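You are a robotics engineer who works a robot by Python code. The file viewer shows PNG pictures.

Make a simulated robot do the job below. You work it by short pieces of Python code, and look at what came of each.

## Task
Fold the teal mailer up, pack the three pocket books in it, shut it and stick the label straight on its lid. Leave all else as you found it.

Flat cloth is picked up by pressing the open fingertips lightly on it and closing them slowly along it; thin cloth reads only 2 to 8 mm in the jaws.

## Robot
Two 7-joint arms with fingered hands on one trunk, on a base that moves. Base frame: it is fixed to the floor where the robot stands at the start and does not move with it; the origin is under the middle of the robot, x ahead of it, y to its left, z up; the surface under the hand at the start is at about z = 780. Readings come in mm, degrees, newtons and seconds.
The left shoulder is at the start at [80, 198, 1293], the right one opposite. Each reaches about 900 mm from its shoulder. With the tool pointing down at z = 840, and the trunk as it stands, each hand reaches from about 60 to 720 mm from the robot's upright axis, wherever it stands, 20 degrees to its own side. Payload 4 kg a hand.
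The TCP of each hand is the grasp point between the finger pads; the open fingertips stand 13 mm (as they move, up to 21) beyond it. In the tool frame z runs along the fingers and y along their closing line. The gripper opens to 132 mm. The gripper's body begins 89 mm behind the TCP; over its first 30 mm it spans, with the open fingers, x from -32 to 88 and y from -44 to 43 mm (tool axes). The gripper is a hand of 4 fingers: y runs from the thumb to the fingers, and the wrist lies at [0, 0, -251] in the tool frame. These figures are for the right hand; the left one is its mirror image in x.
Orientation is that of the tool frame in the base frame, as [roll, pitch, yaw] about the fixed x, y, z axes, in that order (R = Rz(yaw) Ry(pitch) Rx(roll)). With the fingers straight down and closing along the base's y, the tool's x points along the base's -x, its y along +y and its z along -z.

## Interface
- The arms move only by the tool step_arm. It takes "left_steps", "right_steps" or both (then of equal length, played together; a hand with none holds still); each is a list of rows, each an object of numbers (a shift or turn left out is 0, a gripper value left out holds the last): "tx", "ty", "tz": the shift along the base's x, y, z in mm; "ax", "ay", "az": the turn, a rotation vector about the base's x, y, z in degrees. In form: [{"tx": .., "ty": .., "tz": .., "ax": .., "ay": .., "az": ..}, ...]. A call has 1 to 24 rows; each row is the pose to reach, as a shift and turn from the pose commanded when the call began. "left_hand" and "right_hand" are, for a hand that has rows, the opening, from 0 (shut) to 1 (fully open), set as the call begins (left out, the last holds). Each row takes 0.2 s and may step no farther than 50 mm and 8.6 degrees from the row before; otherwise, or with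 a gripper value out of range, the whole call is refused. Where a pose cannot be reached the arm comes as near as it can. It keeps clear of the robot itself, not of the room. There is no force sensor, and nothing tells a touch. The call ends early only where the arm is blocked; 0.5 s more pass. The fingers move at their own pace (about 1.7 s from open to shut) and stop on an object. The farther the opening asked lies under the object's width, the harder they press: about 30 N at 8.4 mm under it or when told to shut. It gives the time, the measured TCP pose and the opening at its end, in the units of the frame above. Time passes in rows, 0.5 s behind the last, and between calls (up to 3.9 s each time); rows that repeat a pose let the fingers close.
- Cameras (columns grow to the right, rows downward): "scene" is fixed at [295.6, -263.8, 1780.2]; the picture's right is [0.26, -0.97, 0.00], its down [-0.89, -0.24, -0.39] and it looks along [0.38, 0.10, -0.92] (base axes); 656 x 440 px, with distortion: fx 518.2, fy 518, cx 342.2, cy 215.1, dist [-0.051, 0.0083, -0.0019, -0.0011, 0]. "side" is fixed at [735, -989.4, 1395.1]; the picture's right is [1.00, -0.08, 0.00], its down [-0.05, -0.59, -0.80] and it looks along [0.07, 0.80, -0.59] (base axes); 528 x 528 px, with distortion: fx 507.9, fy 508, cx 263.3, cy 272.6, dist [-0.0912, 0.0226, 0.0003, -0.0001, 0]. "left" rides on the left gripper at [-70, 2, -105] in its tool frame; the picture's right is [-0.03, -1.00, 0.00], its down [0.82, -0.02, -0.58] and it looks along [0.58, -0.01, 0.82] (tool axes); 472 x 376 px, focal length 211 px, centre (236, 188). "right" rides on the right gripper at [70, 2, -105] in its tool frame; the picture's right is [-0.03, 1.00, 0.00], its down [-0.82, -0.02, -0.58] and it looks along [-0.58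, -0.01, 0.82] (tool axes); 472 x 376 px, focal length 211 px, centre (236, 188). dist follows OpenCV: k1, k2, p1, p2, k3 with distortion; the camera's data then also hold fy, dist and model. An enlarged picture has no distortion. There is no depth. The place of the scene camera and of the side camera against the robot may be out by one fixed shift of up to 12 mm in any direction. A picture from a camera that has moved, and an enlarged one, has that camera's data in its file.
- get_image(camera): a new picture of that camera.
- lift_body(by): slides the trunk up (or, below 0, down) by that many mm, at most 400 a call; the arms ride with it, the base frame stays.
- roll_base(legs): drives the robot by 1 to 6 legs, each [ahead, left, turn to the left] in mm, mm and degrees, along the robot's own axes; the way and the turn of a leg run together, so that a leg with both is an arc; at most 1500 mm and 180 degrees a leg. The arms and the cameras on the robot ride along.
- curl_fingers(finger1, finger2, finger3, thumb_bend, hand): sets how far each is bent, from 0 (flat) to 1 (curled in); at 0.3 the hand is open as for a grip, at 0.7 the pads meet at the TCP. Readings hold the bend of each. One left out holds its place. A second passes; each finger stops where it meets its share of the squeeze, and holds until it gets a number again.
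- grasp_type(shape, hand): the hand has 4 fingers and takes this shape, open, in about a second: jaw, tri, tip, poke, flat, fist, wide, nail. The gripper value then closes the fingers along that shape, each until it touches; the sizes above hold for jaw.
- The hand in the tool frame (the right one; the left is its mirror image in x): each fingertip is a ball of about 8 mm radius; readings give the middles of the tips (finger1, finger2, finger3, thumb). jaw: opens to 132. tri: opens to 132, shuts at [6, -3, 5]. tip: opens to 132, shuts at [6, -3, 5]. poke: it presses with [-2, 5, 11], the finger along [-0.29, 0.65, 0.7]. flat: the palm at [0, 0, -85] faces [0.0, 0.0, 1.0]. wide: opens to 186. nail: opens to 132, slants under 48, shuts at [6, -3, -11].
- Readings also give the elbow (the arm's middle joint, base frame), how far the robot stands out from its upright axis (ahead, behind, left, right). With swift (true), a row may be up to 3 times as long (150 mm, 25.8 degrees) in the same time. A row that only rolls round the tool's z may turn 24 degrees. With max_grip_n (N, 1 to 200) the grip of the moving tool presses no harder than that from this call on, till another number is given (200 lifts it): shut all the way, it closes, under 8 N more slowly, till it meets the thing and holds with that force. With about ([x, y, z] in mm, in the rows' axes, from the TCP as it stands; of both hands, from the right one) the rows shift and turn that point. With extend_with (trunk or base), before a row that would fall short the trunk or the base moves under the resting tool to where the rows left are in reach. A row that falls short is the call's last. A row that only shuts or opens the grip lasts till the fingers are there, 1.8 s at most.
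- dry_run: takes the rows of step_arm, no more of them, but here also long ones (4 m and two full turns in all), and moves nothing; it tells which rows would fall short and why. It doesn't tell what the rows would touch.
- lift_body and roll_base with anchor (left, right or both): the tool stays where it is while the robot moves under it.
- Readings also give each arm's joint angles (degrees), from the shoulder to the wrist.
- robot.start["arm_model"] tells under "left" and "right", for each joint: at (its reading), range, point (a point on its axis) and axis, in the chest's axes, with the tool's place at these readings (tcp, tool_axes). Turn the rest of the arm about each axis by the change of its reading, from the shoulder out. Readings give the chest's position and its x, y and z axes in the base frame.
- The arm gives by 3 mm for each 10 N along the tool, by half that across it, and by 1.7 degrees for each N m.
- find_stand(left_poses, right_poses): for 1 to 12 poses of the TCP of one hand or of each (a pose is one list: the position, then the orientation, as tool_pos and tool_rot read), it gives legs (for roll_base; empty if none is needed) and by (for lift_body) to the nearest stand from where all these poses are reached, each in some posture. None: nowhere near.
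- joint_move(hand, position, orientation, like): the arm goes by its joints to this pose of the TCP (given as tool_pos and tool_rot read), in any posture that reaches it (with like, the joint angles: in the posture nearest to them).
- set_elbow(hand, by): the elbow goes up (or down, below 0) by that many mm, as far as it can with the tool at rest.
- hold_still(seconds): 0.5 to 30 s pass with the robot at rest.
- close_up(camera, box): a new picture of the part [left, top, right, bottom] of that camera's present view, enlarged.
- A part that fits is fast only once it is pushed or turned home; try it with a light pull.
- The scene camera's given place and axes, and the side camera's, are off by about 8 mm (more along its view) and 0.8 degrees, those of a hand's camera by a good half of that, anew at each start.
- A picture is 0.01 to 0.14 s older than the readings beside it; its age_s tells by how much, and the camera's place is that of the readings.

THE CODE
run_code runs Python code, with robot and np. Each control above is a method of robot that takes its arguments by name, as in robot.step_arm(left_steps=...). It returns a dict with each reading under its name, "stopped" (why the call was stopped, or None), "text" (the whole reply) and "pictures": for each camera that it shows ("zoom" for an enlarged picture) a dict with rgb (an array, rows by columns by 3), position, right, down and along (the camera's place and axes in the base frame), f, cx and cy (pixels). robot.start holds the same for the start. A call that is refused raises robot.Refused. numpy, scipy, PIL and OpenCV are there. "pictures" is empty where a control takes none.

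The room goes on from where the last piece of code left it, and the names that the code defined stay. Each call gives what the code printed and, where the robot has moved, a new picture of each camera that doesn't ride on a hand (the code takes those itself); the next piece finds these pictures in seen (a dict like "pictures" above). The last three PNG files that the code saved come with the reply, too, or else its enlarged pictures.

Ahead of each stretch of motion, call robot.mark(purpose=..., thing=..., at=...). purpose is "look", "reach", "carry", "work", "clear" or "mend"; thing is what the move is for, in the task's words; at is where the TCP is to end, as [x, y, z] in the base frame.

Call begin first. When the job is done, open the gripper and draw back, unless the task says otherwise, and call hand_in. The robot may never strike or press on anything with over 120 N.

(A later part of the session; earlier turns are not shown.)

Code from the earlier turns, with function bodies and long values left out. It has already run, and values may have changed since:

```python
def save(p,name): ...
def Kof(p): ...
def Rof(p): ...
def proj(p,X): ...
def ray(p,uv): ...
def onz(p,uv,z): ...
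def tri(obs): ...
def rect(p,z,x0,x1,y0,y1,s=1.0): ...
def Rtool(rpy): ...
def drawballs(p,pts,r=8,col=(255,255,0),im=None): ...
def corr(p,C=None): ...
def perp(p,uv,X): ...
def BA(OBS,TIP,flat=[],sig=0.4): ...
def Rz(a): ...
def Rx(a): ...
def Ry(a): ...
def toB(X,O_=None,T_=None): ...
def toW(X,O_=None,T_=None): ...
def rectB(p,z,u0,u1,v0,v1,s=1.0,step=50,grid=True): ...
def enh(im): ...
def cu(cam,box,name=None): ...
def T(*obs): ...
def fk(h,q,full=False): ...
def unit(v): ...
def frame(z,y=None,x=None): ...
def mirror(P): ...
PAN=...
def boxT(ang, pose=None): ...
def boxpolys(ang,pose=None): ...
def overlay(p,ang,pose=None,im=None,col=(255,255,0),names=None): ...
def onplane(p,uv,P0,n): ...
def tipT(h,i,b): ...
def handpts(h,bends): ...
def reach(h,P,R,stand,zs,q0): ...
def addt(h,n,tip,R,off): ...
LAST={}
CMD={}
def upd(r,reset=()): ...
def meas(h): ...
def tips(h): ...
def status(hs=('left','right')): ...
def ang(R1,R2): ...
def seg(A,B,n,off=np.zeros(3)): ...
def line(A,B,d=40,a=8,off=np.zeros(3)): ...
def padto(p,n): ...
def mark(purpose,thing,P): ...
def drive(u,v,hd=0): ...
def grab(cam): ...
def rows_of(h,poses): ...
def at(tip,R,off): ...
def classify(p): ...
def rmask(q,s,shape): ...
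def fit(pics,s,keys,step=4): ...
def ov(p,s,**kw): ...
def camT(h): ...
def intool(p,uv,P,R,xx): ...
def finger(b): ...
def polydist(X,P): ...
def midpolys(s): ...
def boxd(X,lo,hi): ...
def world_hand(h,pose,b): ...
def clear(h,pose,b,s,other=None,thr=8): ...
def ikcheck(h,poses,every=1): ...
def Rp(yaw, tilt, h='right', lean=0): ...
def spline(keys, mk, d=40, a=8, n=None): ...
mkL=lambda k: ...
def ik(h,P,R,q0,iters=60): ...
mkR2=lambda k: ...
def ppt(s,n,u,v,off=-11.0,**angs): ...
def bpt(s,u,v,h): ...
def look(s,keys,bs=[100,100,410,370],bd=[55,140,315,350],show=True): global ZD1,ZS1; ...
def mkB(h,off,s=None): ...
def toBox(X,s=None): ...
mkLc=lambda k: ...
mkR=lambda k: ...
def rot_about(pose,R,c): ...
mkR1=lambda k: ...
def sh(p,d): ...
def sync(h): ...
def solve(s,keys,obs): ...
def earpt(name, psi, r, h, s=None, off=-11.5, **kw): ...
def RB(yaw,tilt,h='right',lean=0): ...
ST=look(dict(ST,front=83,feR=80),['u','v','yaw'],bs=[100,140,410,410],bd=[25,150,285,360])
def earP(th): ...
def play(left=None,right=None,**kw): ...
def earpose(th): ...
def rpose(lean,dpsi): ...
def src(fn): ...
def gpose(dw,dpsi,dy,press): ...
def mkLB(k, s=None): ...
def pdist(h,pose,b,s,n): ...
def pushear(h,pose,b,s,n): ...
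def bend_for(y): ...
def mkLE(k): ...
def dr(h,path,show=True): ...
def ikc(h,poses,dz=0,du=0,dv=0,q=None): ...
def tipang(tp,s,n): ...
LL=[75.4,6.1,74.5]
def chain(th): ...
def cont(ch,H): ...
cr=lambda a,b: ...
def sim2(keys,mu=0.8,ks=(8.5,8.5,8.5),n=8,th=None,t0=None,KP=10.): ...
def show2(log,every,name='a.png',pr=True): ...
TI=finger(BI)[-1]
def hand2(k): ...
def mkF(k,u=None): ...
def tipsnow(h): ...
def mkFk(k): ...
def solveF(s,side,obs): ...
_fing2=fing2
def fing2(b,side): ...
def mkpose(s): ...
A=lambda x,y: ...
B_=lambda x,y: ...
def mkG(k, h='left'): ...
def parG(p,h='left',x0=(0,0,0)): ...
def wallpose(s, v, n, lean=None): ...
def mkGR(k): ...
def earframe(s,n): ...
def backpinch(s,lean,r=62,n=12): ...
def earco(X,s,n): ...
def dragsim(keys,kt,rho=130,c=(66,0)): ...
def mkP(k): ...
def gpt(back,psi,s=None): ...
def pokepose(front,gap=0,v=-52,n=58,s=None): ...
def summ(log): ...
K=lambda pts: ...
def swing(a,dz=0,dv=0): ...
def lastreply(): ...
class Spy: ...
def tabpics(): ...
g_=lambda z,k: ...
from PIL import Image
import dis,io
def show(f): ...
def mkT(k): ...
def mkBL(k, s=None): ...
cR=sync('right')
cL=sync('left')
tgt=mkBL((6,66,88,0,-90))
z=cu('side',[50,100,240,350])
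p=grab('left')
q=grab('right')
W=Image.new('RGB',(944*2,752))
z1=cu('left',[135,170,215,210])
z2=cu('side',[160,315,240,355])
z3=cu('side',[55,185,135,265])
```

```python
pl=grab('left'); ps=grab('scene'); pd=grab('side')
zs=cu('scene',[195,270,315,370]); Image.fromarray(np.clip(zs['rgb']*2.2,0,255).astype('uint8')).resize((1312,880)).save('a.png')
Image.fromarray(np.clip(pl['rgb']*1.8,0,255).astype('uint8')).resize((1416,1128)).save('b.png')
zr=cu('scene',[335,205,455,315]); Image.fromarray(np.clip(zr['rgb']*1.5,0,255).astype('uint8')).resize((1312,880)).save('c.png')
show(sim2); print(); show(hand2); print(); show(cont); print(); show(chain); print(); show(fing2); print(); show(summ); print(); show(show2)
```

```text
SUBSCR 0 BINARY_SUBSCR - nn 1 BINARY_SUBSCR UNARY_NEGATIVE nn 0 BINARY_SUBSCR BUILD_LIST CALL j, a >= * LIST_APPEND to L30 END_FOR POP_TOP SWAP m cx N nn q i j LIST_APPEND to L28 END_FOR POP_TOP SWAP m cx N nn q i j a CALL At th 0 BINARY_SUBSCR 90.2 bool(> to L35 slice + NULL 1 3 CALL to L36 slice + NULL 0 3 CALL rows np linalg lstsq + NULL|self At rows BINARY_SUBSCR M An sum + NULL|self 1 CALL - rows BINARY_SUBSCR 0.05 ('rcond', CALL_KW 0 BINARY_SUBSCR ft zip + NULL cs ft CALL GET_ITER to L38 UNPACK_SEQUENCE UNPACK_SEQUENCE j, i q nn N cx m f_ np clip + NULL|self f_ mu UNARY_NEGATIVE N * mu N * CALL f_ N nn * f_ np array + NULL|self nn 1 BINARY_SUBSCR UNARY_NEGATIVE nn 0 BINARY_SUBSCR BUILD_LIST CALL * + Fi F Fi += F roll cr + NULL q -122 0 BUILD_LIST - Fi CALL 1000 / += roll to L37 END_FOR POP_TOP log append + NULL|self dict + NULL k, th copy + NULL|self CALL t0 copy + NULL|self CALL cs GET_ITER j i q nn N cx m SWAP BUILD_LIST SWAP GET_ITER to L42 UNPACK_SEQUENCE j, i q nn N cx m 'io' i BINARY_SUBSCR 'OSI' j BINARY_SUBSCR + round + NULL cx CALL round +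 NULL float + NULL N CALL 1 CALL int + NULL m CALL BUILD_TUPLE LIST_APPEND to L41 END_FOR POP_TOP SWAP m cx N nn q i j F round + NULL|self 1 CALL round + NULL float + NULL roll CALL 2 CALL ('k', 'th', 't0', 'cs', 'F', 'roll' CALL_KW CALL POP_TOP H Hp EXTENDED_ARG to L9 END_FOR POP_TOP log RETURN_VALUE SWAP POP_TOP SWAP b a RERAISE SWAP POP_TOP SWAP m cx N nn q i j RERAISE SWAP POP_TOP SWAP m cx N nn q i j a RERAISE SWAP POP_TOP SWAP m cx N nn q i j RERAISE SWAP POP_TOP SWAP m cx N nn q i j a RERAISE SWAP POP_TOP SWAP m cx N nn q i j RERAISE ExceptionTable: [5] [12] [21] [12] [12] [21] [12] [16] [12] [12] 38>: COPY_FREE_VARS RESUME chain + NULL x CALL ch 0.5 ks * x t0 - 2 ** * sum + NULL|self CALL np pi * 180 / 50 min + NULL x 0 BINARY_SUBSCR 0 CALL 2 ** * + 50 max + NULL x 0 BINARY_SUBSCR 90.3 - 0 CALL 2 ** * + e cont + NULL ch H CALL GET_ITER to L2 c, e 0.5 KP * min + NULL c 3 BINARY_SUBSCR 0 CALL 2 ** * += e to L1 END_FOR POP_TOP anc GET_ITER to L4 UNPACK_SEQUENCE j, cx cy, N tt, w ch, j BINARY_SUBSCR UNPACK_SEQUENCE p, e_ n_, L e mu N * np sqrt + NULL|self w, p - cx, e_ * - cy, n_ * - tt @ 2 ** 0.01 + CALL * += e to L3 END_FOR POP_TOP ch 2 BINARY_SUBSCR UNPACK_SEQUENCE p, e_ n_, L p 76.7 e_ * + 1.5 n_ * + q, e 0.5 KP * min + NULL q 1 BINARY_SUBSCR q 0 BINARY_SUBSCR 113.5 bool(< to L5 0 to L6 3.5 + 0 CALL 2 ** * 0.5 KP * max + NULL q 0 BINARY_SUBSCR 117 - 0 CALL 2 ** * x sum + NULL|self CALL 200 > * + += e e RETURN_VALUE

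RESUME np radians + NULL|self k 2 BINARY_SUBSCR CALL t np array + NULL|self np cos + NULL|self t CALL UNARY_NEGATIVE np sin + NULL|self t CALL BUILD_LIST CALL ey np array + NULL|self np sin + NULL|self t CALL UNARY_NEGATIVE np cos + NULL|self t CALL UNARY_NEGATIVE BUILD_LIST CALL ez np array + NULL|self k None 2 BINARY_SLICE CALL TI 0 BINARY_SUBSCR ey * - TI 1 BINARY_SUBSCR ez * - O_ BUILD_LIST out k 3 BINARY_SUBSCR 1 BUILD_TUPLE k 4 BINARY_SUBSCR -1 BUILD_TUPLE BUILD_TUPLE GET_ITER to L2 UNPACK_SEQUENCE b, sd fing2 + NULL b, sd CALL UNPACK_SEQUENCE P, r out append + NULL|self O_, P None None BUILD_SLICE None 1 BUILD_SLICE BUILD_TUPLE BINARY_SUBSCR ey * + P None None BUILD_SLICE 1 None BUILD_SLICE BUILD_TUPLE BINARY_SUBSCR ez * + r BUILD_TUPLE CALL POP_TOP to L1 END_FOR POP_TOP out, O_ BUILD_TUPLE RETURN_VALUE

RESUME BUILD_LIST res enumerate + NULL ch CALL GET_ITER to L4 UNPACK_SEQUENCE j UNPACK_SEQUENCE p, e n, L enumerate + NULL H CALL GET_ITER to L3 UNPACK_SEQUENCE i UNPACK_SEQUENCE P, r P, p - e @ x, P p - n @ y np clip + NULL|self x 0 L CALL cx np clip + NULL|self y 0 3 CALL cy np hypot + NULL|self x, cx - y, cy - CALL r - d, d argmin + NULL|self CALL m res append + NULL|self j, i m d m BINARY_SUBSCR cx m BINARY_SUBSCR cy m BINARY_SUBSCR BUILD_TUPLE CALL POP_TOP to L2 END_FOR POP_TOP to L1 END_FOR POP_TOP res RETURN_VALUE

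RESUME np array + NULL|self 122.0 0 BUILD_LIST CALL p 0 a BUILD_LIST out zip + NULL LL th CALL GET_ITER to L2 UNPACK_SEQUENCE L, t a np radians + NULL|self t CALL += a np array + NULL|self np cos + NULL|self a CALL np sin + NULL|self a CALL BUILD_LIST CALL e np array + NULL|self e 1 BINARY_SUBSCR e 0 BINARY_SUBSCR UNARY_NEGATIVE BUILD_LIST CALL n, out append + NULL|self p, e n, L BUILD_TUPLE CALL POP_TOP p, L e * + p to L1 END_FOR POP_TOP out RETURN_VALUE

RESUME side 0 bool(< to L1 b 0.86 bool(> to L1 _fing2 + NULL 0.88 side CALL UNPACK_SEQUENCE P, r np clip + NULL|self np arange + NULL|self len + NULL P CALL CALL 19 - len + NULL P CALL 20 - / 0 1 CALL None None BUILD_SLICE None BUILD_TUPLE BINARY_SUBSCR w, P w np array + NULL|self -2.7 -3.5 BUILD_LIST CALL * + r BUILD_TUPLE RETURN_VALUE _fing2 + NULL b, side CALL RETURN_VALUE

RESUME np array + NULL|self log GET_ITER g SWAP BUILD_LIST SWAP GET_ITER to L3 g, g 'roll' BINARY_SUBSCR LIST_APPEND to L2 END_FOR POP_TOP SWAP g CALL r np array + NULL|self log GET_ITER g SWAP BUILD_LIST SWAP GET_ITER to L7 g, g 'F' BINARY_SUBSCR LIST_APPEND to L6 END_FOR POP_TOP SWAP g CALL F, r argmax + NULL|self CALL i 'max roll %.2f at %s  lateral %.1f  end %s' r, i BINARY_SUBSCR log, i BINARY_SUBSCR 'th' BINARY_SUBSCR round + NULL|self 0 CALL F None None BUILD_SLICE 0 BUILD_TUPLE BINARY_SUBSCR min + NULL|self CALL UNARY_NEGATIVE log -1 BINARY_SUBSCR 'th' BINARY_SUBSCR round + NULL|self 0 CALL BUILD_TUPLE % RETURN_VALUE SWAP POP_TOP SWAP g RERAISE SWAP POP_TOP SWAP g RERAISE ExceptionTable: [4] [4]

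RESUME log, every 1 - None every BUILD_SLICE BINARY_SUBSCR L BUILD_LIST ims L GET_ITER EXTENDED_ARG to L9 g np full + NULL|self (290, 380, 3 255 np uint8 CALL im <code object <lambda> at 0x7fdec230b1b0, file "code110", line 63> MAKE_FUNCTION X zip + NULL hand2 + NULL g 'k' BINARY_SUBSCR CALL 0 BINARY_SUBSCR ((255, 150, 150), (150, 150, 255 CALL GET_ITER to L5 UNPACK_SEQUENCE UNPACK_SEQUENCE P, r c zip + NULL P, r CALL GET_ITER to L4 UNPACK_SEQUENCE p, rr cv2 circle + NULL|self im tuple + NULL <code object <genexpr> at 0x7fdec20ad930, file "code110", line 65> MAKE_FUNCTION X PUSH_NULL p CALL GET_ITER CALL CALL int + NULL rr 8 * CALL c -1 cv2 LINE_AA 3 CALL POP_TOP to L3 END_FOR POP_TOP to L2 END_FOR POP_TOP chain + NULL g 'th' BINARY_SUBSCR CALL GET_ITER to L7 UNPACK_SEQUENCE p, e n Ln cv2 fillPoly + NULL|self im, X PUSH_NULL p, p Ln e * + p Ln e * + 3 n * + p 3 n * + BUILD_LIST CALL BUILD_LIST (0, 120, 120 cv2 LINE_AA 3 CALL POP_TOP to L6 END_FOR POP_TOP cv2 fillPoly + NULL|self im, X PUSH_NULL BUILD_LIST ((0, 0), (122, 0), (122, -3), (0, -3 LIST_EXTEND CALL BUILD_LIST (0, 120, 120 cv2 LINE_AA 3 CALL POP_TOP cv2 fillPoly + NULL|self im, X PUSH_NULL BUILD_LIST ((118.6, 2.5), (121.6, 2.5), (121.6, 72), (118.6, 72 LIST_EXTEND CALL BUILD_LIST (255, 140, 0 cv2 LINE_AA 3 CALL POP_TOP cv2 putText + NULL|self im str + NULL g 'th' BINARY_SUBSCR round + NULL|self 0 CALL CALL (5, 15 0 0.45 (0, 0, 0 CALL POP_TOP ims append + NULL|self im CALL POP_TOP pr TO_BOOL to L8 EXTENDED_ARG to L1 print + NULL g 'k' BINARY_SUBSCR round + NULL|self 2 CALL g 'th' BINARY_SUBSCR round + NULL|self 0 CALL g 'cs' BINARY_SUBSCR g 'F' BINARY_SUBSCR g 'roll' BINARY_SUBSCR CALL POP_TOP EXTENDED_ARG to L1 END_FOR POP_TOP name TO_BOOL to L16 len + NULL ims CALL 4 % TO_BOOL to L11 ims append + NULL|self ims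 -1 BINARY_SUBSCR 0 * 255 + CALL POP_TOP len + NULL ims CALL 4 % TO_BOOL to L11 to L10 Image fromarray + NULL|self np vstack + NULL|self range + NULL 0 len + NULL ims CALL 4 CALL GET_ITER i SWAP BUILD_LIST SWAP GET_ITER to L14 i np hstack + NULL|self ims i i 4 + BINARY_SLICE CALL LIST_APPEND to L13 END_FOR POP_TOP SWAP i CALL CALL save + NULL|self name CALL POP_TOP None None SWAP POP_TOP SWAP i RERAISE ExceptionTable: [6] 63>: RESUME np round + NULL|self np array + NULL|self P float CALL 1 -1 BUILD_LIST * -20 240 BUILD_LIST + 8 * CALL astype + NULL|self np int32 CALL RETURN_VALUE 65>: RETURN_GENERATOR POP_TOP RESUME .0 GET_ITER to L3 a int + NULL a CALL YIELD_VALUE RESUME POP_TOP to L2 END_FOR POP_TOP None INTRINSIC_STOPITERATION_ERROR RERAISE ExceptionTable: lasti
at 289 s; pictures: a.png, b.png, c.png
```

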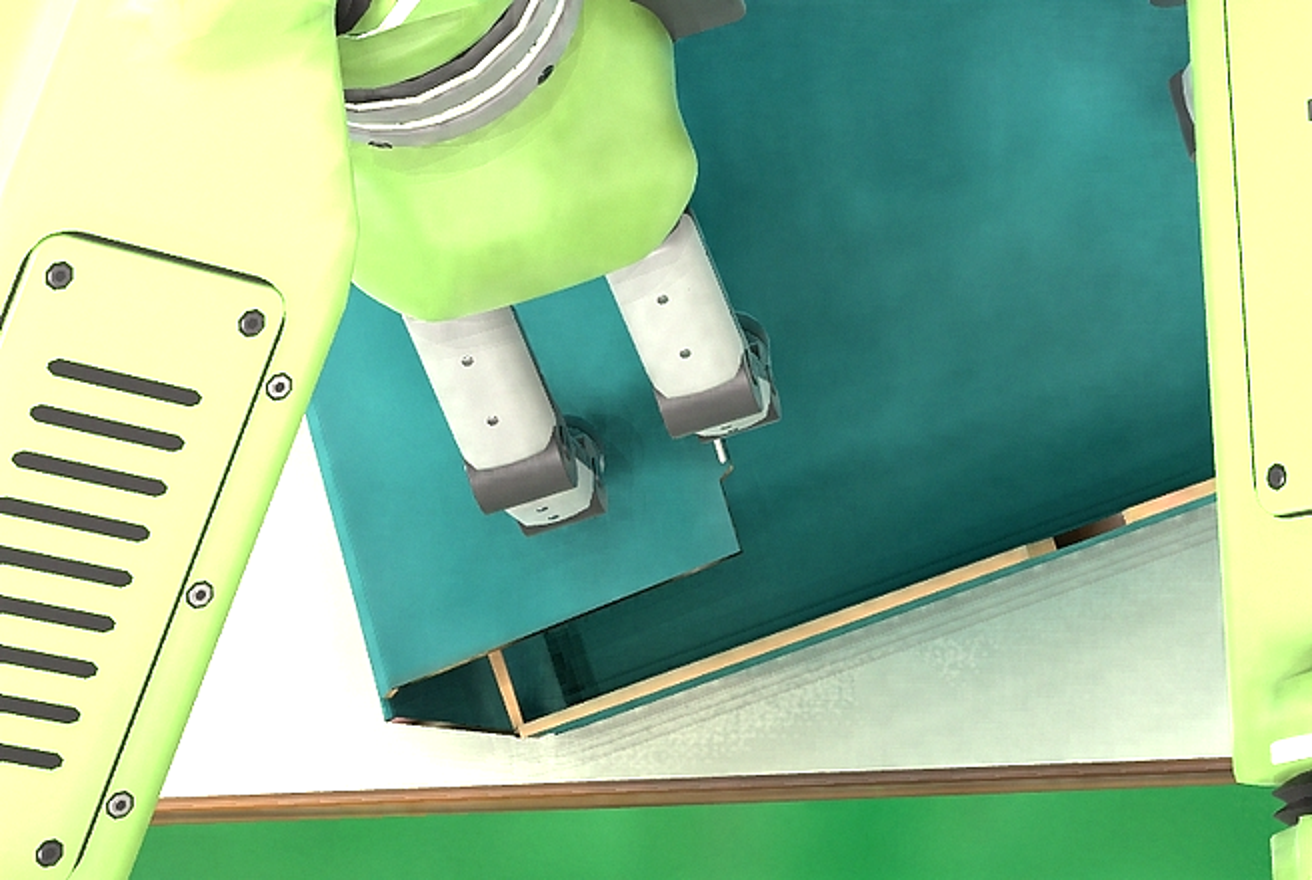

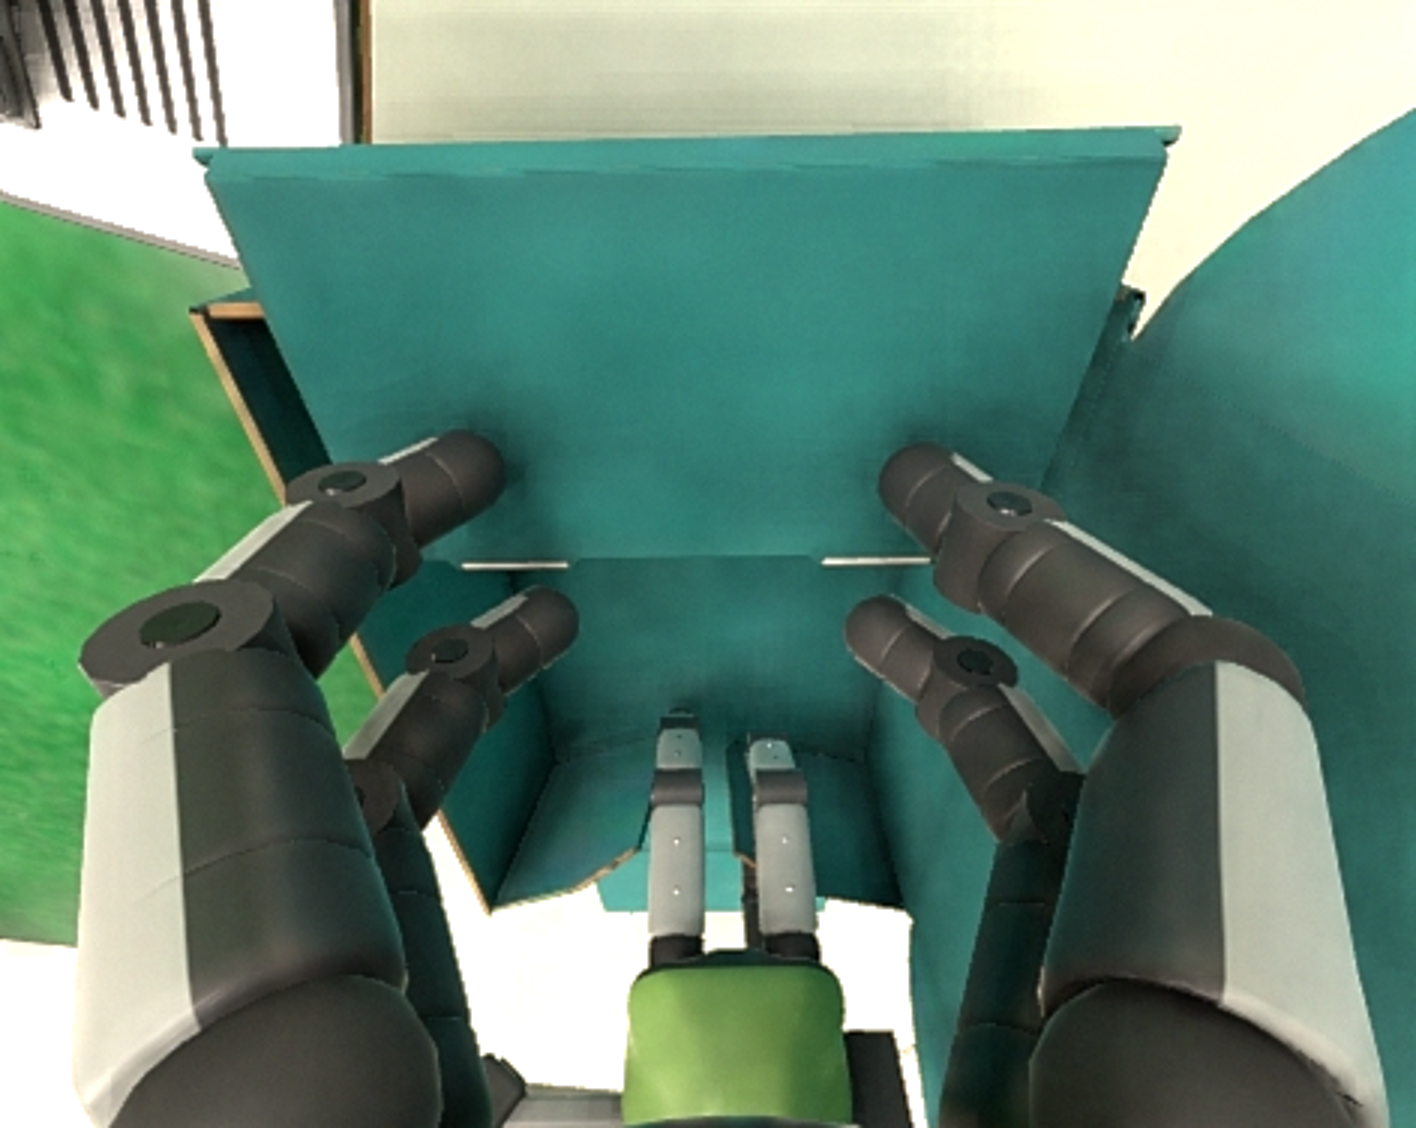

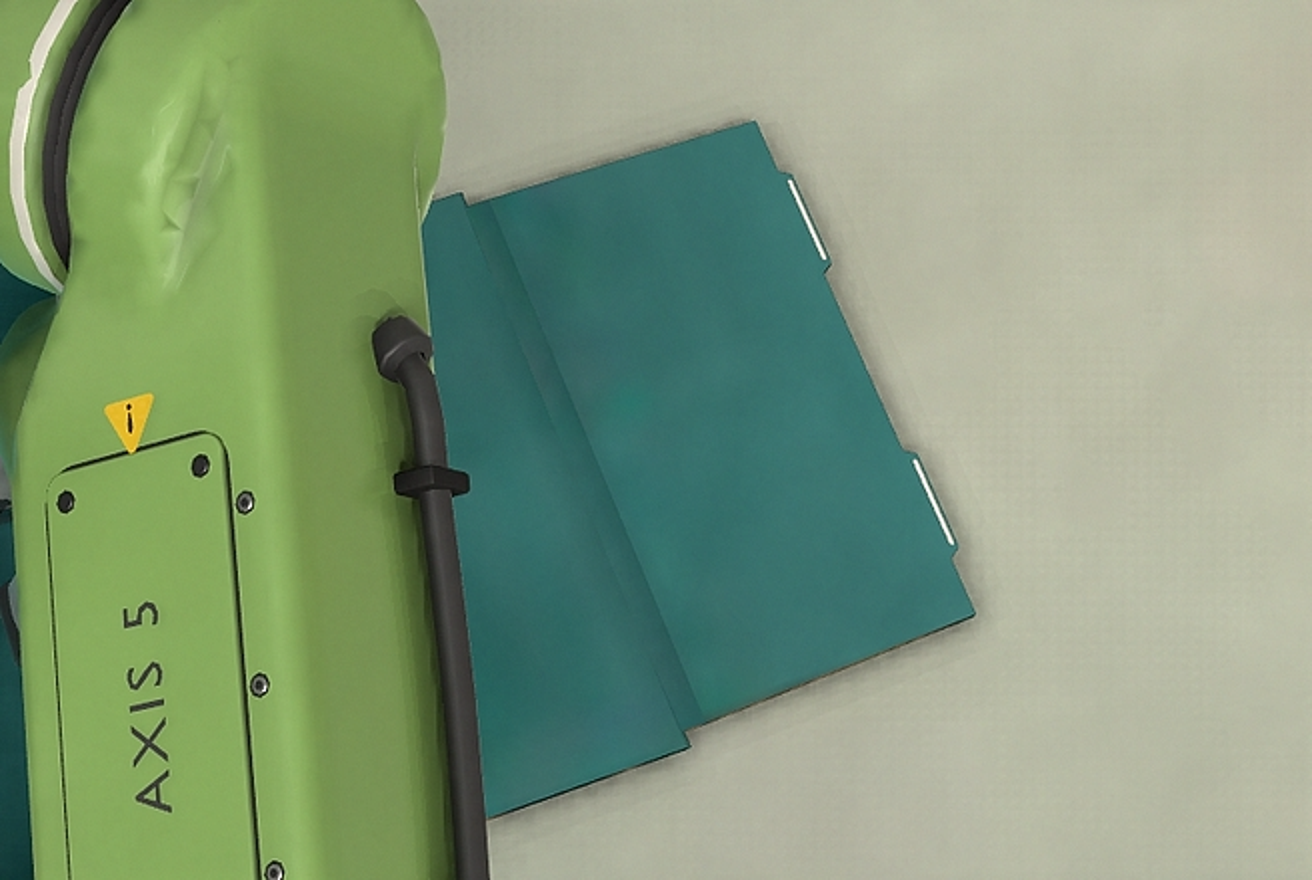

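```python
obs=[(zs,B_(386,719),'outL',-78.4,197.4,-3),(zs,B_(520,727),'front',-152,118.6,0),(zs,B_(741,551),'inL',-71.2,276.7,-3),(zs,B_(397,688),'inL',-74,203.5,-3),
(zr,B_(975,613),'inR',-71.2,-276.7,0),(zr,B_(755,122),'inR',71.2,-276.7,0),(zr,B_(690,746),'outR',-78.4,-197.4,0),(zr,B_(463,194),'outR',78.4,-197.4,0),
(pl,(193/3,150/3),'outL',-78.4,197.4,-3),(pl,(1181/3,127/3),'outL',78.4,197.4,-3),(pl,(203/3,314/3),'front',-152,118.6,0),(pl,(492/3,905/3),'front',-152,-118.6,0),(pl,(1135/3,297/3),'back',152.5,118.6,0)]
S=solve(dict(ST,outL=70,strL=55,inL=55,front=77),['u','v','yaw','outL','strL','inL','front','back'],obs)
print([toBox(t,S).round(1) for t in tips('left')],[toBox(t,S).round(1) for t in tips('right')])
print(TI, LL)
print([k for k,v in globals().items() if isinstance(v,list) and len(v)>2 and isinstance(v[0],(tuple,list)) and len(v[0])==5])
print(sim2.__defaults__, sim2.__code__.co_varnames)
import io
s_=io.StringIO(); dis.dis(sim2,file=s_,depth=0)
print(' '.join([l.split('(',1)[1].rstrip(')') if '(' in l else l.split()[-2 if l.split()[-1].isdigit() else -1] for l in s_.getvalue().splitlines() if l.strip()])[:2500])
```

```text
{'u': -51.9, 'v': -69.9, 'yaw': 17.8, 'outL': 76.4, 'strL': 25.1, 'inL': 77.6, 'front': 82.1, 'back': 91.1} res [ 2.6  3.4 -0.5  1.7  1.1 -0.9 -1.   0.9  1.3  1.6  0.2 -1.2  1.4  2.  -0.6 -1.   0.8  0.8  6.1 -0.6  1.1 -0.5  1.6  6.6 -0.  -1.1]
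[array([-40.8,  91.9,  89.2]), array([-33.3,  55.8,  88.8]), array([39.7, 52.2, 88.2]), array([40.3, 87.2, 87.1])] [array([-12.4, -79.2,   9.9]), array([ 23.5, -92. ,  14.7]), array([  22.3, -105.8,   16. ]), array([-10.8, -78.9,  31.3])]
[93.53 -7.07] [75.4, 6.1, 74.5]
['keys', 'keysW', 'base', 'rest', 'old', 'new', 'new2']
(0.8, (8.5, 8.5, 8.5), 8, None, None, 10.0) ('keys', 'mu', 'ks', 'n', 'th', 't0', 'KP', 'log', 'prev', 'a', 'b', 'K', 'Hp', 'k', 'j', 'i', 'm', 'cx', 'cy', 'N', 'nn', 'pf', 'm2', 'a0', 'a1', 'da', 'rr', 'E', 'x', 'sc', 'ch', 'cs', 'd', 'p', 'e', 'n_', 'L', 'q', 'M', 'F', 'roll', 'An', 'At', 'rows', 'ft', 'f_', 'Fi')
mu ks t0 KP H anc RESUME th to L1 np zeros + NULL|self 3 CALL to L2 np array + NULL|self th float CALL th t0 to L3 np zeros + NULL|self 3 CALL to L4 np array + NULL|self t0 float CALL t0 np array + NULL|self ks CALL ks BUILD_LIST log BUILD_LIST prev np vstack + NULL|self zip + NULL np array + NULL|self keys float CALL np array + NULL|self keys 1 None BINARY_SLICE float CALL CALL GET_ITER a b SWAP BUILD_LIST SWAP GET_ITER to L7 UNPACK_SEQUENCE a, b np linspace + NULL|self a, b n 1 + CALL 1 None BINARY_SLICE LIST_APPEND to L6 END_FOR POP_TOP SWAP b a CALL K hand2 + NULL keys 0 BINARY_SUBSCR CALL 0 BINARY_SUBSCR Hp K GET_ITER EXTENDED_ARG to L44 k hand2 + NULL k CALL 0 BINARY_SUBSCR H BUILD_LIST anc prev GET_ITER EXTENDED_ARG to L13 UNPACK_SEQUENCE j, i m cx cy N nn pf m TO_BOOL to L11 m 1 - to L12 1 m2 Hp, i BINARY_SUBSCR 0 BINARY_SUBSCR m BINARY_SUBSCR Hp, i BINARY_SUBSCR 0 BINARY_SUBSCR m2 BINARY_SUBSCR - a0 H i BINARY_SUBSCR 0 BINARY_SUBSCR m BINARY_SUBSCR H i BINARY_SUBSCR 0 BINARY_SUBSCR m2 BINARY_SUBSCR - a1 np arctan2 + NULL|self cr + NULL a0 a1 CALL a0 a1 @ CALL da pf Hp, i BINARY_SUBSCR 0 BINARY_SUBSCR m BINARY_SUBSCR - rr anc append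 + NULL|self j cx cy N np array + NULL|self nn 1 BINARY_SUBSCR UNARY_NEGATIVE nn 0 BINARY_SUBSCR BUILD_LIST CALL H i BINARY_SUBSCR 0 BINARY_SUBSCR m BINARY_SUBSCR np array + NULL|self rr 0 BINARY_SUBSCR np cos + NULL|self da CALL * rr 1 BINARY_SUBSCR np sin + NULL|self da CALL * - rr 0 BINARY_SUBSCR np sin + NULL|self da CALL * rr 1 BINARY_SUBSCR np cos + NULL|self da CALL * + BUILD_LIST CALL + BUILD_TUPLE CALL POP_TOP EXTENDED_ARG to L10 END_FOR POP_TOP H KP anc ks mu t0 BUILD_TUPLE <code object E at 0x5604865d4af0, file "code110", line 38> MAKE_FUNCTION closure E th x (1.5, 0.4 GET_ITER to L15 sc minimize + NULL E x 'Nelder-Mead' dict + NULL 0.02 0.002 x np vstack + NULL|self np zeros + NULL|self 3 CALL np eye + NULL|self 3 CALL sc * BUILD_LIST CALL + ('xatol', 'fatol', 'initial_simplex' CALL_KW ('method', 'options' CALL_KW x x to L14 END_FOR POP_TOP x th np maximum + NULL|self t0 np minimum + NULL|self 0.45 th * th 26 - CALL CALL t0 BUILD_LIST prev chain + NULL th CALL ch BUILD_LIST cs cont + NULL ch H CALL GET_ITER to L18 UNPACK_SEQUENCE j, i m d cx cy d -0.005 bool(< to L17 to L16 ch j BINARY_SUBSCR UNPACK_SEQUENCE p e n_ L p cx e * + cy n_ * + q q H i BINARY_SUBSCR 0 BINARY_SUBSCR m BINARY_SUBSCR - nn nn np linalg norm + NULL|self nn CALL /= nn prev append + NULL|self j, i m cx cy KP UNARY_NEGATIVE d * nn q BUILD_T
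at 289 s; pictures: none, as the robot has not moved
```

```python
za=cu('scene',[217,343,235,357]); Image.fromarray(np.clip(za['rgb']*2.5,0,255).astype('uint8')).resize((1312,880)).save('a.png')
zb=cu('side',[59,208,75,226]); Image.fromarray(np.clip(zb['rgb']*2.5,0,255).astype('uint8')).resize((1056,1056)).save('b.png')
zc=cu('left',[55,40,95,72]); Image.fromarray(np.clip(zc['rgb']*2.0,0,255).astype('uint8')).resize((944,752)).save('c.png')
for z in (za,zb,zc):
    print(z['f'], toBox(toB(z['position']),S).round())
```

```text
7721.0 [-284.  -13.  997.]
7494.0 [-340. -859.  612.]
2477.7 [  7. 145. 195.]
at 289 s; pictures: a.png, b.png, c.png
```

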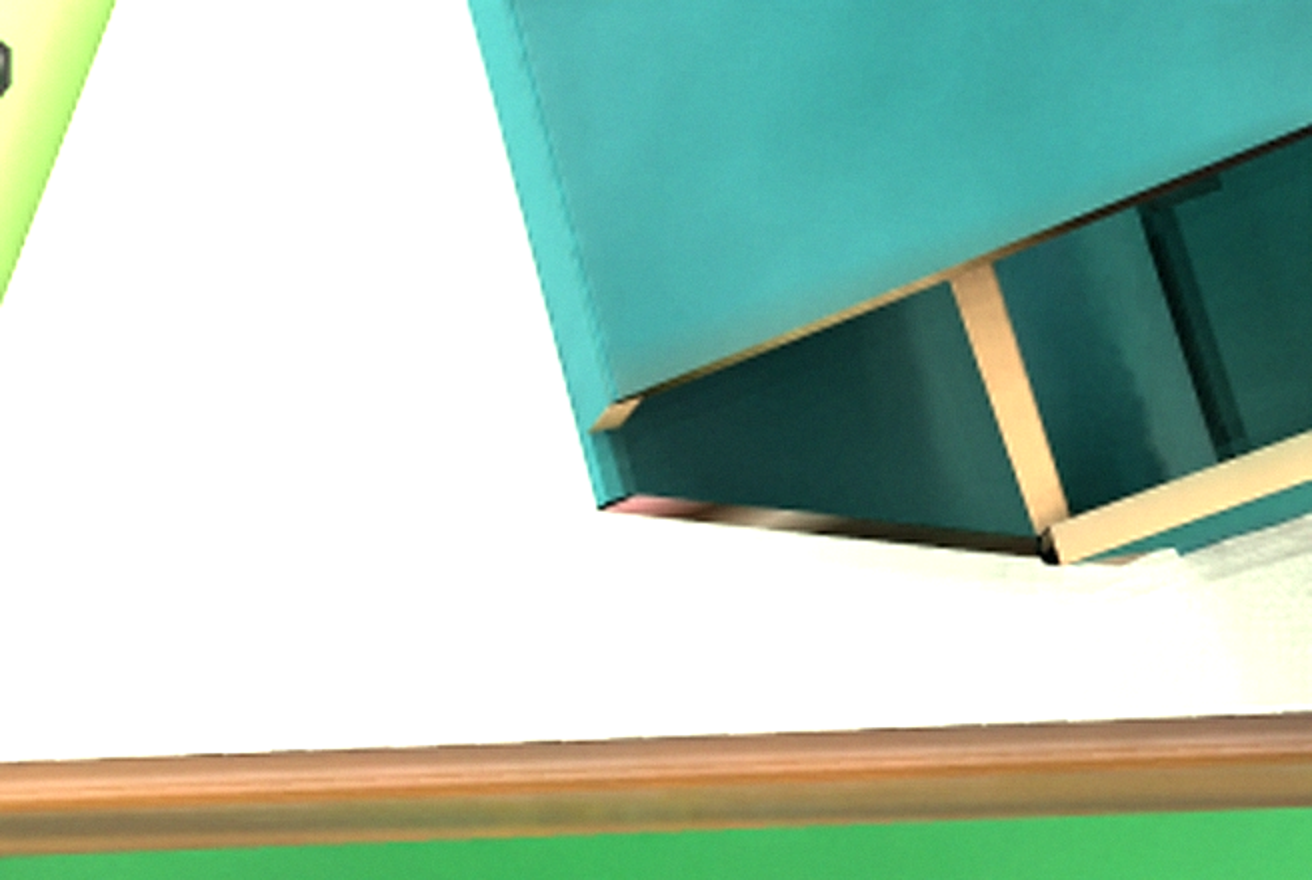

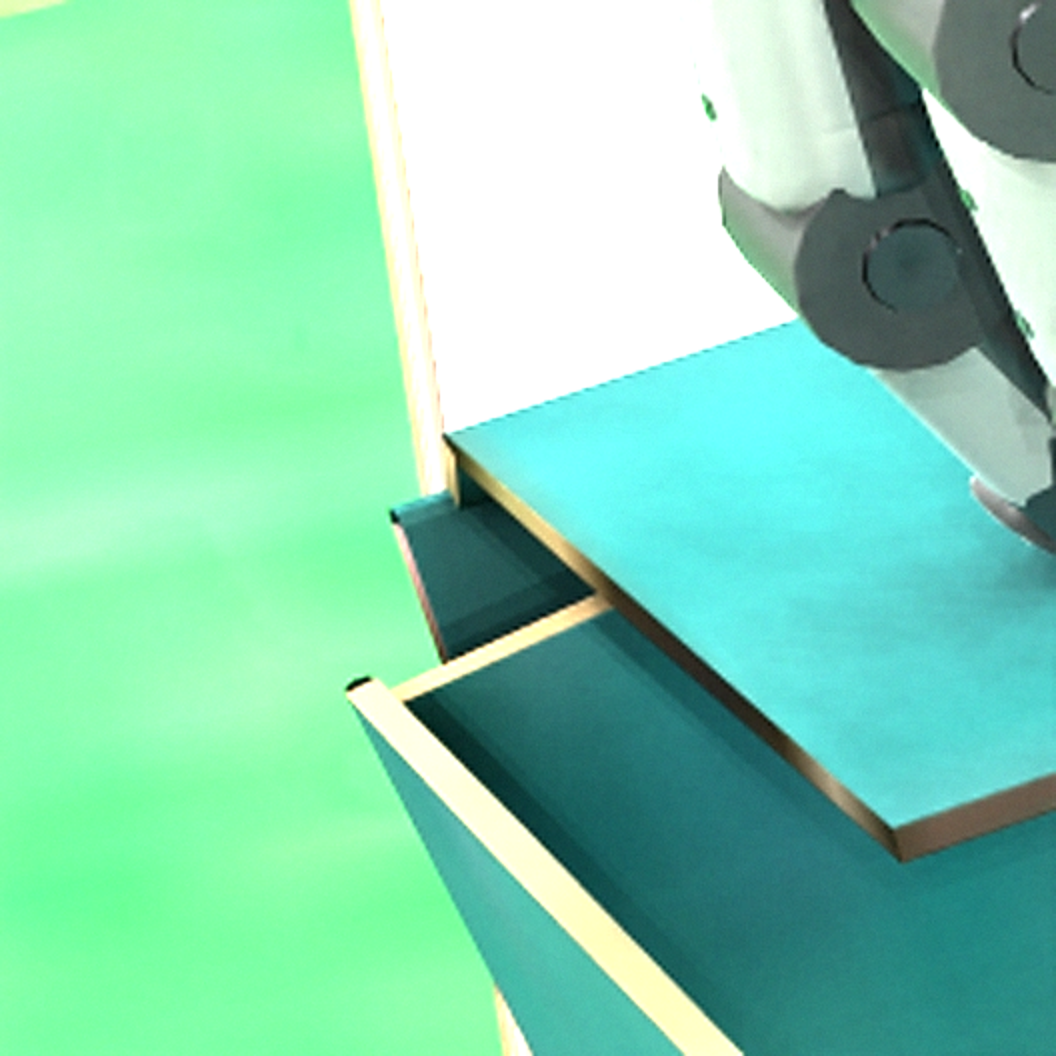

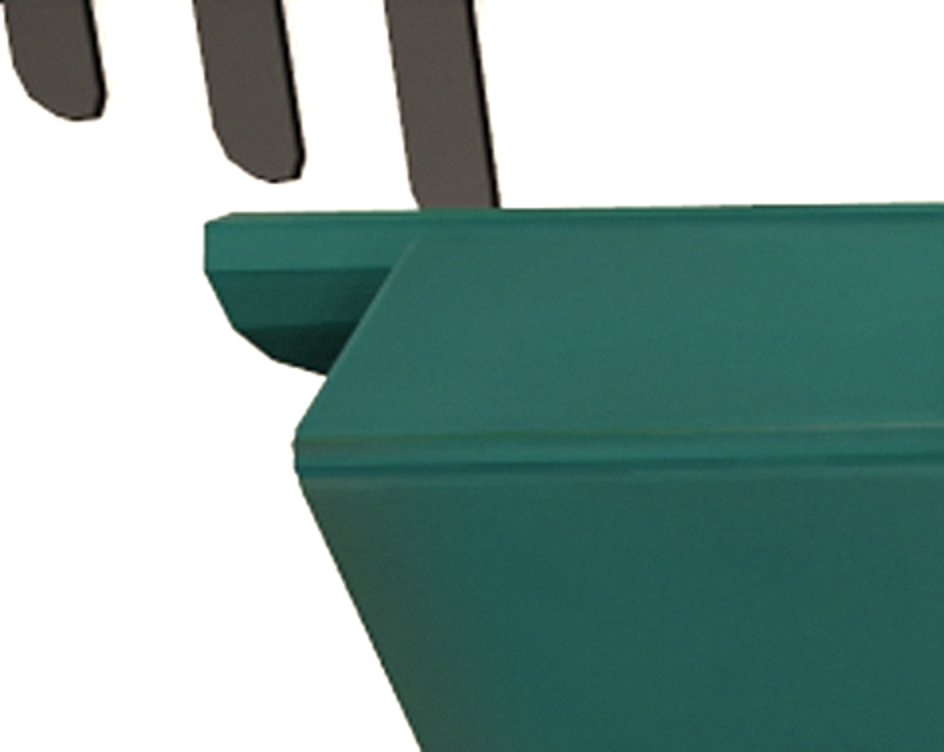

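```python
for sg,sf in ((1,'L'),(-1,'R')):
    PAN['str'+sf]=('out'+sf,(0,sg*197.4),(sg,0),[(-74,sg*197.4),(-74,sg*204.2),(74,sg*204.2),(74,sg*197.4)])
    PAN['in'+sf]=('str'+sf,(0,sg*204.2),(sg,0),[(-74,sg*204.2),(-71.2,sg*276.7),(71.2,sg*276.7),(74,sg*204.2)])
def solveM(s,keys,obs):  # mid-plane hinges; off=+1.5 inner face, -1.5 outer face
    t=solve(dict(s,dz=-1.5),keys,obs); t['dz']=0; return t
obs=[(za,B_(600,508),'outL',-78.4,197.4,-1.5),(za,B_(1050,530),'front',-152,118.6,1.5),(zs,B_(741,551),'inL',-71.2,276.7,-1.5),(za,B_(612,402),'inL',-74,204.2,-1.5),
(zb,B_(392,515),'outL',-78.4,197.4,-1),(zb,B_(372,680),'front',-152,118.6,1.5),(zb,B_(893,826),'inL',-71.2,276.7,-1.5),(zb,B_(446,437),'inL',-74,204.2,-1.5),
(zr,B_(975,613),'inR',-71.2,-276.7,1.5),(zr,B_(755,122),'inR',71.2,-276.7,1.5),(zr,B_(690,746),'outR',-78.4,-197.4,1.5),(zr,B_(463,194),'outR',78.4,-197.4,1.5),
(z2,B_(97,665),'inR',-71.2,-276.7,1.5),(z2,B_(971,213),'inR',71.2,-276.7,1.5)]
S=solveM(S,['u','v','yaw','outL','strL','inL','front'],obs)
obsl=[(pl,(193/3,152/3),'outL',-78.4,197.4,-1),(pl,(1181/3,129/3),'outL',78.4,197.4,-1),(pl,(203/3,314/3),'front',-152,118.6,1.5),(pl,(492/3,905/3),'front',-152,-118.6,1.5),(pl,(1135/3,297/3),'back',152.5,118.6,1.5),(pl,(207/3,172/3),'inL',-74,204.2,-1.5),(pl,(1164/3,152/3),'inL',74,204.2,-1.5)]
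S3=solveM(S,['u','v','yaw','front','back'],obsl)
# final grip: tip on inner wall, proximal link on the top inner corner
for tl in (-17,-12,-8,-4,0,5):
  row=[]
  for b in (.33,.38,.43,.48,.53):
    F=np.array(finger(b)); t=np.radians(tl); ey=np.array([-np.cos(t),np.sin(t)]); ez=np.array([-np.sin(t),-np.cos(t)])
    Q=F[:,:1]*ey+F[:,1:]*ez; Q=Q-Q[3]+[105.7,0]
    hs=np.arange(0,60,.25); c=np.array([115.2,76.])
    d=[min(np.linalg.norm(Q[0]+[0,h]+(Q[1]-Q[0])*s-c) for s in np.linspace(0,1,40))-11.5 for h in hs]
    hh=[h for h,x in zip(hs,d) if x<0]
    row.append(max(hh) if hh else None)
  print(tl,row)
```

```text
{'u': -52.0, 'v': -69.2, 'yaw': 17.7, 'outL': 74.6, 'strL': 40.3, 'inL': 65.7, 'front': 80.6} res [-2.   3.5 -1.6  1.9 -2.2  2.8  3.5 -3.2  0.5  2.7  4.2  4.8 -1.   0.1  0.3 -5.5  0.2  2.8 -0.5 -0.2  0.   3.  -1.4 -0.3  1.7 -0.6  0.8  0.1]
{'u': -53.8, 'v': -70.8, 'yaw': 17.6, 'front': 80.8, 'back': 88.0} res [-0.5 -1.1  0.5 -1.  -0.3 -1.4 -0.2  5.3 -0.  -0.8 -3.   3.1  3.2  2.7]
-17 [np.float64(15.25), np.float64(0.75), None, None, None]
-12 [np.float64(25.75), np.float64(13.5), np.float64(1.25), None, None]
-8 [np.float64(30.25), np.float64(21.0), np.float64(10.0), None, None]
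-4 [np.float64(32.5), np.float64(26.75), np.float64(17.0), np.float64(6.75), None]
0 [np.float64(33.5), np.float64(31.25), np.float64(22.5), np.float64(13.25), np.float64(5.25)]
5 [np.float64(33.25), np.float64(33.75), np.float64(28.0), np.float64(19.75), np.float64(13.0)]
at 289 s; pictures: none, as the robot has not moved
```

```python
ST.update(u=-52.8,v=-69.8,yaw=17.65,outL=74.6,strL=40.3,inL=65.7,front=80.7,back=88)
show(sync)
cL=sync('left'); print(cL[0].round(1),CMD['left'][0].round(1),meas('left')[0].round(1), ang(cL[1],CMD['left'][1]),ang(cL[1],meas('left')[1]))
cR=sync('right'); print(cR[0].round(1),CMD['right'][0].round(1),meas('right')[0].round(1), ang(cR[1],CMD['right'][1]))
```

```text
RESUME BUILD_LIST acc (0, 0.25, 0.5, 0.75 GET_ITER to L2 d robot dry_run PUSH_NULL ( BUILD_MAP h '_steps' + dict + NULL d, d d ('tx', 'ty', 'tz' CALL_KW BUILD_LIST BUILD_MAP DICT_MERGE CALL_FUNCTION_EX r re search PUSH_NULL h ' fingertips at the last pose.*?: (\\[\\[.*?\\]\\])' + r 'text' BINARY_SUBSCR CALL m, acc append + NULL|self np array + NULL|self ast literal_eval PUSH_NULL m group + NULL|self 1 CALL CALL CALL d - CALL POP_TOP to L1 END_FOR POP_TOP toB + NULL np mean + NULL|self acc 0 CALL CALL W np array + NULL|self LAST h '_fingertips' + BINARY_SUBSCR CALL Tl Rot align_vectors + NULL|self W, W mean + NULL|self 0 CALL - Tl, Tl mean + NULL|self 0 CALL - CALL 0 BINARY_SUBSCR as_matrix + NULL|self CALL R, W mean + NULL|self 0 CALL R, Tl mean + NULL|self 0 CALL @ - R BUILD_TUPLE RETURN_VALUE
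[-68.6   1.9 872.2] [-63.6   2.9 871. ] [-69.3   0.2 876.1] 2.287292445709309 0.5552462072379152
[ -16.6 -163.   795.2] [ -16.6 -163.   795.6] [ -16.5 -162.9  797.9] 1.7197199176283549
at 289 s; pictures: scene, side
```

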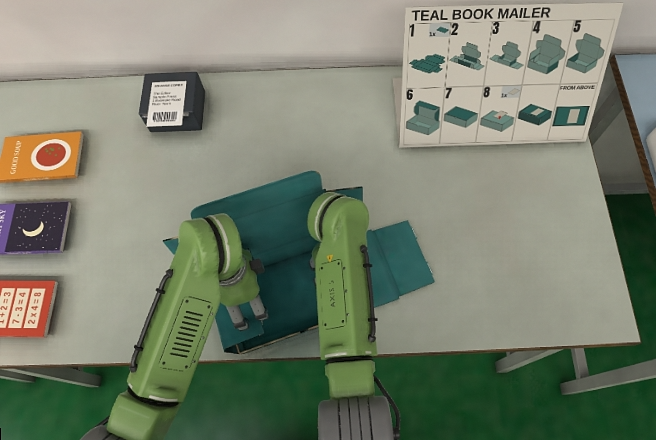

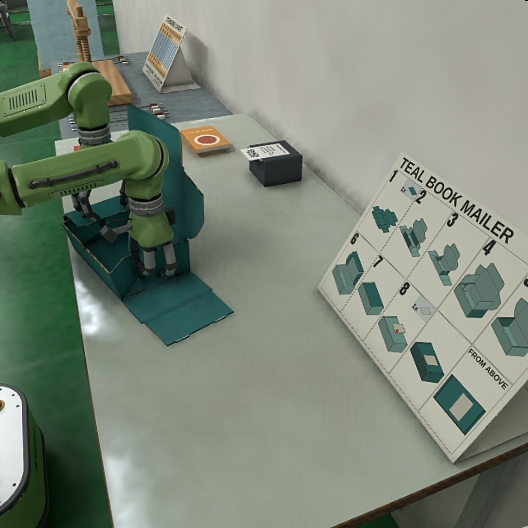

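```python
if '_fing2b' not in globals(): _fing2b=fing2
print(_fing2(.45,1)[0].shape, _fing2(.45,1)[1].round(1))
def fpts(F,side):
    F=np.array(F,float); P=[];r=[]
    for (a,b),n,(r0,r1) in zip(zip(F[:-1],F[1:]),(20,14,10),((10,10),(9.5,9),(8.5,8))):
        for s in np.linspace(0,1,n): P.append(a+(b-a)*s); r.append(r0+(r1-r0)*s)
    P=np.array(P); P[:,0]*=side; return P,np.array(r)
def fing2(b,side):
    if b>0.9:
        w=(b-.9)/.05
        return fpts([[24,-88],[30-1.5*w,-36],[0-2.5*w,-18-3*w],[-19-3*w,-26-7*w]],side)
    return _fing2b(b,side)
oI45=np.array(finger(.45))[3]
def kT(v,h,t,bi=.45,bo=.95):
    tt=np.radians(t); ey=np.array([-np.cos(tt),np.sin(tt)]); ez=np.array([-np.sin(tt),-np.cos(tt)])
    o=np.array(finger(bi))[3]; p=np.array([v,h])+(TI[0]-o[0])*ey+(TI[1]-o[1])*ez
    return (p[0],p[1],t,bi,bo)
LL[:]=[75.4,6.1,74.5]
kk=[(92,91,-5),(88,84,12),(82,68,25),(79,55,27),(84,44,24),(92,34,16),(100,27,7),(104.5,24,1)]
for mu,t0,ks in ((.9,(56,30,40),(8.5,12,12)),(.6,(56,45,55),(8.5,12,12)),(.6,(50,30,40),(8.5,12,12))):
    lg=sim2([kT(*k) for k in kk],mu=mu,ks=ks,n=6,th=(75,45,60),t0=t0)
    print(summ(lg)); show2(lg,6,name='s%d.png'%(mu*10+t0[0]))
```

```text
(48, 2) [11.  11.  11.  11.  11.  11.  11.  11.  11.  11.  11.  11.  11.  11.  11.  11.  11.  11.  11.  11.  10.4 10.4 10.3 10.2 10.2 10.1 10.  10.   9.9  9.8  9.8
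  9.7  9.6  9.6  9.5  9.4  9.3  9.2  9.   8.9  8.8  8.7  8.6  8.5  8.3  8.2  8.1  8. ]
code110:50: RuntimeWarning: invalid value encountered in divide
  p,e,n_,L=ch[j]; q=p+cx*e+cy*n_; nn=q-H[i][0][m]; nn/=np.linalg.norm(nn); prev.append((j,i,m,cx,cy,-KP*d,nn,q)); cs.append((j,i,q,nn,-KP*d,cx,m))
Traceback (most recent call last):
  File "code182", line 21, in <module>
    lg=sim2([kT(*k) for k in kk],mu=mu,ks=ks,n=6,th=(75,45,60),t0=t0)
  File "code110", line 55, in sim2
    ft=np.linalg.lstsq(At[rows],(M-An.sum(1))[rows],rcond=0.05)[0]
       ~~~~~~~~~~~~~~~^^^^^^^^^^^^^^^^^^^^^^^^^^^^^^^^^^^^^^^^^
numpy.linalg.LinAlgError: SVD did not converge in Linear Least Squares
at 289 s; pictures: none, as the robot has not moved
```

```python
def trysim(K,**kw):
    for m in range(len(K),1,-1):
        try: return sim2(K[:m],**kw),m
        except Exception as e: pass
    return None,0
lg,m=trysim([kT(*k) for k in kk],mu=.9,ks=(8.5,12,12),n=6,th=(75,45,60),t0=(56,30,40))
print(m)
if lg: show2(lg,3,name='a.png')
else:
    H=hand2(kT(*kk[0]))[0]; print([ (j,i,round(d,1)) for j,i,m_,d,cx,cy in cont(chain((75,45,60)),H)]); print(H[0][0][-1],H[1][0][-1])
```

```text
3
[ 47.01 102.09   3.5    0.45   0.95] [73. 49. 58.] [('iI', 50, 4.3, 47)] [-0.1 -4.3] -0.91
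[ 47.19 105.01  12.     0.45   0.95] [76. 50. 59.] [('iI', 48, 4.7, 47)] [-0.1 -4.8] -1.0
[ 47.08 101.33  18.5    0.45   0.95] [81. 55. 61.] [('oS', 5, 10.6, 33), ('iI', 43, 5.9, 47)] [ -1.2 -14. ] -3.21
[46.97 97.65 25.    0.45  0.95] [90. 55. 68.] [('oO', 75, 12.2, 37), ('oS', 0, 14.2, 39), ('iI', 35, 9.7, 47)] [ -8.4 -32.2] -6.9
at 289 s; pictures: a.png
```

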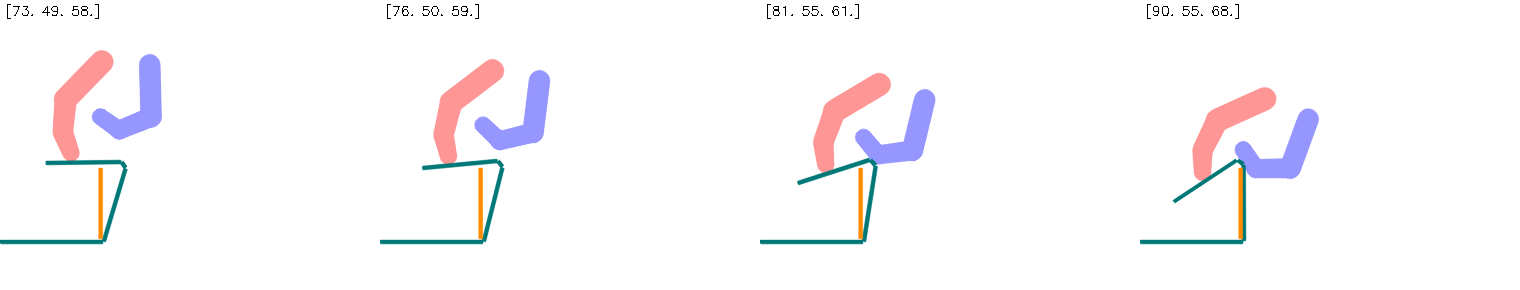

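```python
fing2=_fing2b
CMD['left']=(cL[0],meas('left')[1])
k0=list(toBox(CMD['left'][0]))+[0,-92]; print(np.round(k0,1))
keys=[k0,(0,80,122,0,-90),(-5,105,155,3,-62),(-5,145,165,10,-25),(0,175,150,16,0)]
path=spline(keys,mkBL,d=30,a=8)
S4=dict(ST,outL=55,strL=28,inL=42)
for p in path: print(toBox(p[0]).round(1),clear('left',p,[.52]*4,S4,other=(meas('right'),LAST['right_bend']),thr=8))
ikc('left',path)
play(left=path,dry=True)
```

```text
[  6.7  73.1  89.2   0.  -92. ]
[  0.9  78.5 117.3] []
[ -2.5  87.5 137.1] [('inL', 'tip3', 7.2)]
[ -3.9  93.6 145.8] [('inL', 'tip3', 3.3)]
[ -4.7  99.4 151.5] [('inL', 'tip3', 7.6)]
[ -5.  106.2 155.6] []
[ -5.  114.  158.8] []
[ -5.  122.1 161.5] []
[ -5.  130.5 163.5] []
[ -5.  139.  164.7] []
[ -4.9 147.7 164.8] []
[ -3.9 156.6 162.1] []
[ -2.1 165.7 156.8] []
[  0. 175. 150.] []
  [-76.   5. 900.] [-23.  16.  63.  27. 130. 135. -10.] 0.0 0.0 elbow [-355.  123. 1102.]
  [-82.  13. 920.] [-22.  14.  69.  25. 128. 138.  -6.] 0.0 0.0 elbow [-362.  128. 1112.]
  [-85.  18. 929.] [-21.  12.  73.  25. 128. 139.   0.] 0.0 0.0 elbow [-366.  133. 1114.]
  [-87.  24. 935.] [-21.  10.  75.  26. 128. 140.   6.] 0.0 0.0 elbow [-370.  137. 1114.]
  [-90.  30. 939.] [-20.   8.  77.  27. 128. 141.  13.] 0.0 0.0 elbow [-374.  143. 1112.]
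  [-92.  37. 942.] [-18.   6.  78.  29. 128. 142.  19.] 0.0 0.0 elbow [-379.  148. 1109.]
  [-95.  45. 944.] [-17.   3.  79.  32. 129. 143.  25.] 0.0 0.0 elbow [-384.  155. 1105.]
  [-97.  53. 947.] [-15.   1.  80.  34. 130. 144.  31.] 0.0 0.0 elbow [-388.  161. 1100.]
  [-100.   61.  948.] [-14.  -1.  80.  37. 131. 145.  37.] 0.0 0.0 elbow [-393.  167. 1095.]
  [-102.   69.  948.] [-12.  -3.  80.  40. 132. 145.  43.] 0.0 0.0 elbow [-398.  173. 1089.]
  [-104.   78.  945.] [-10.  -5.  79.  43. 134. 145.  50.] 0.0 0.0 elbow [-403.  180. 1082.]
  [-105.   87.  940.] [ -8.  -7.  78.  46. 136. 144.  57.] 0.0 0.0 elbow [-408.  186. 1074.]
  [-106.   97.  933.] [ -6.  -8.  76.  50. 139. 143.  64.] 0.0 0.0 elbow [-412.  192. 1065.]
in reach
at 289 s; pictures: scene, side
```

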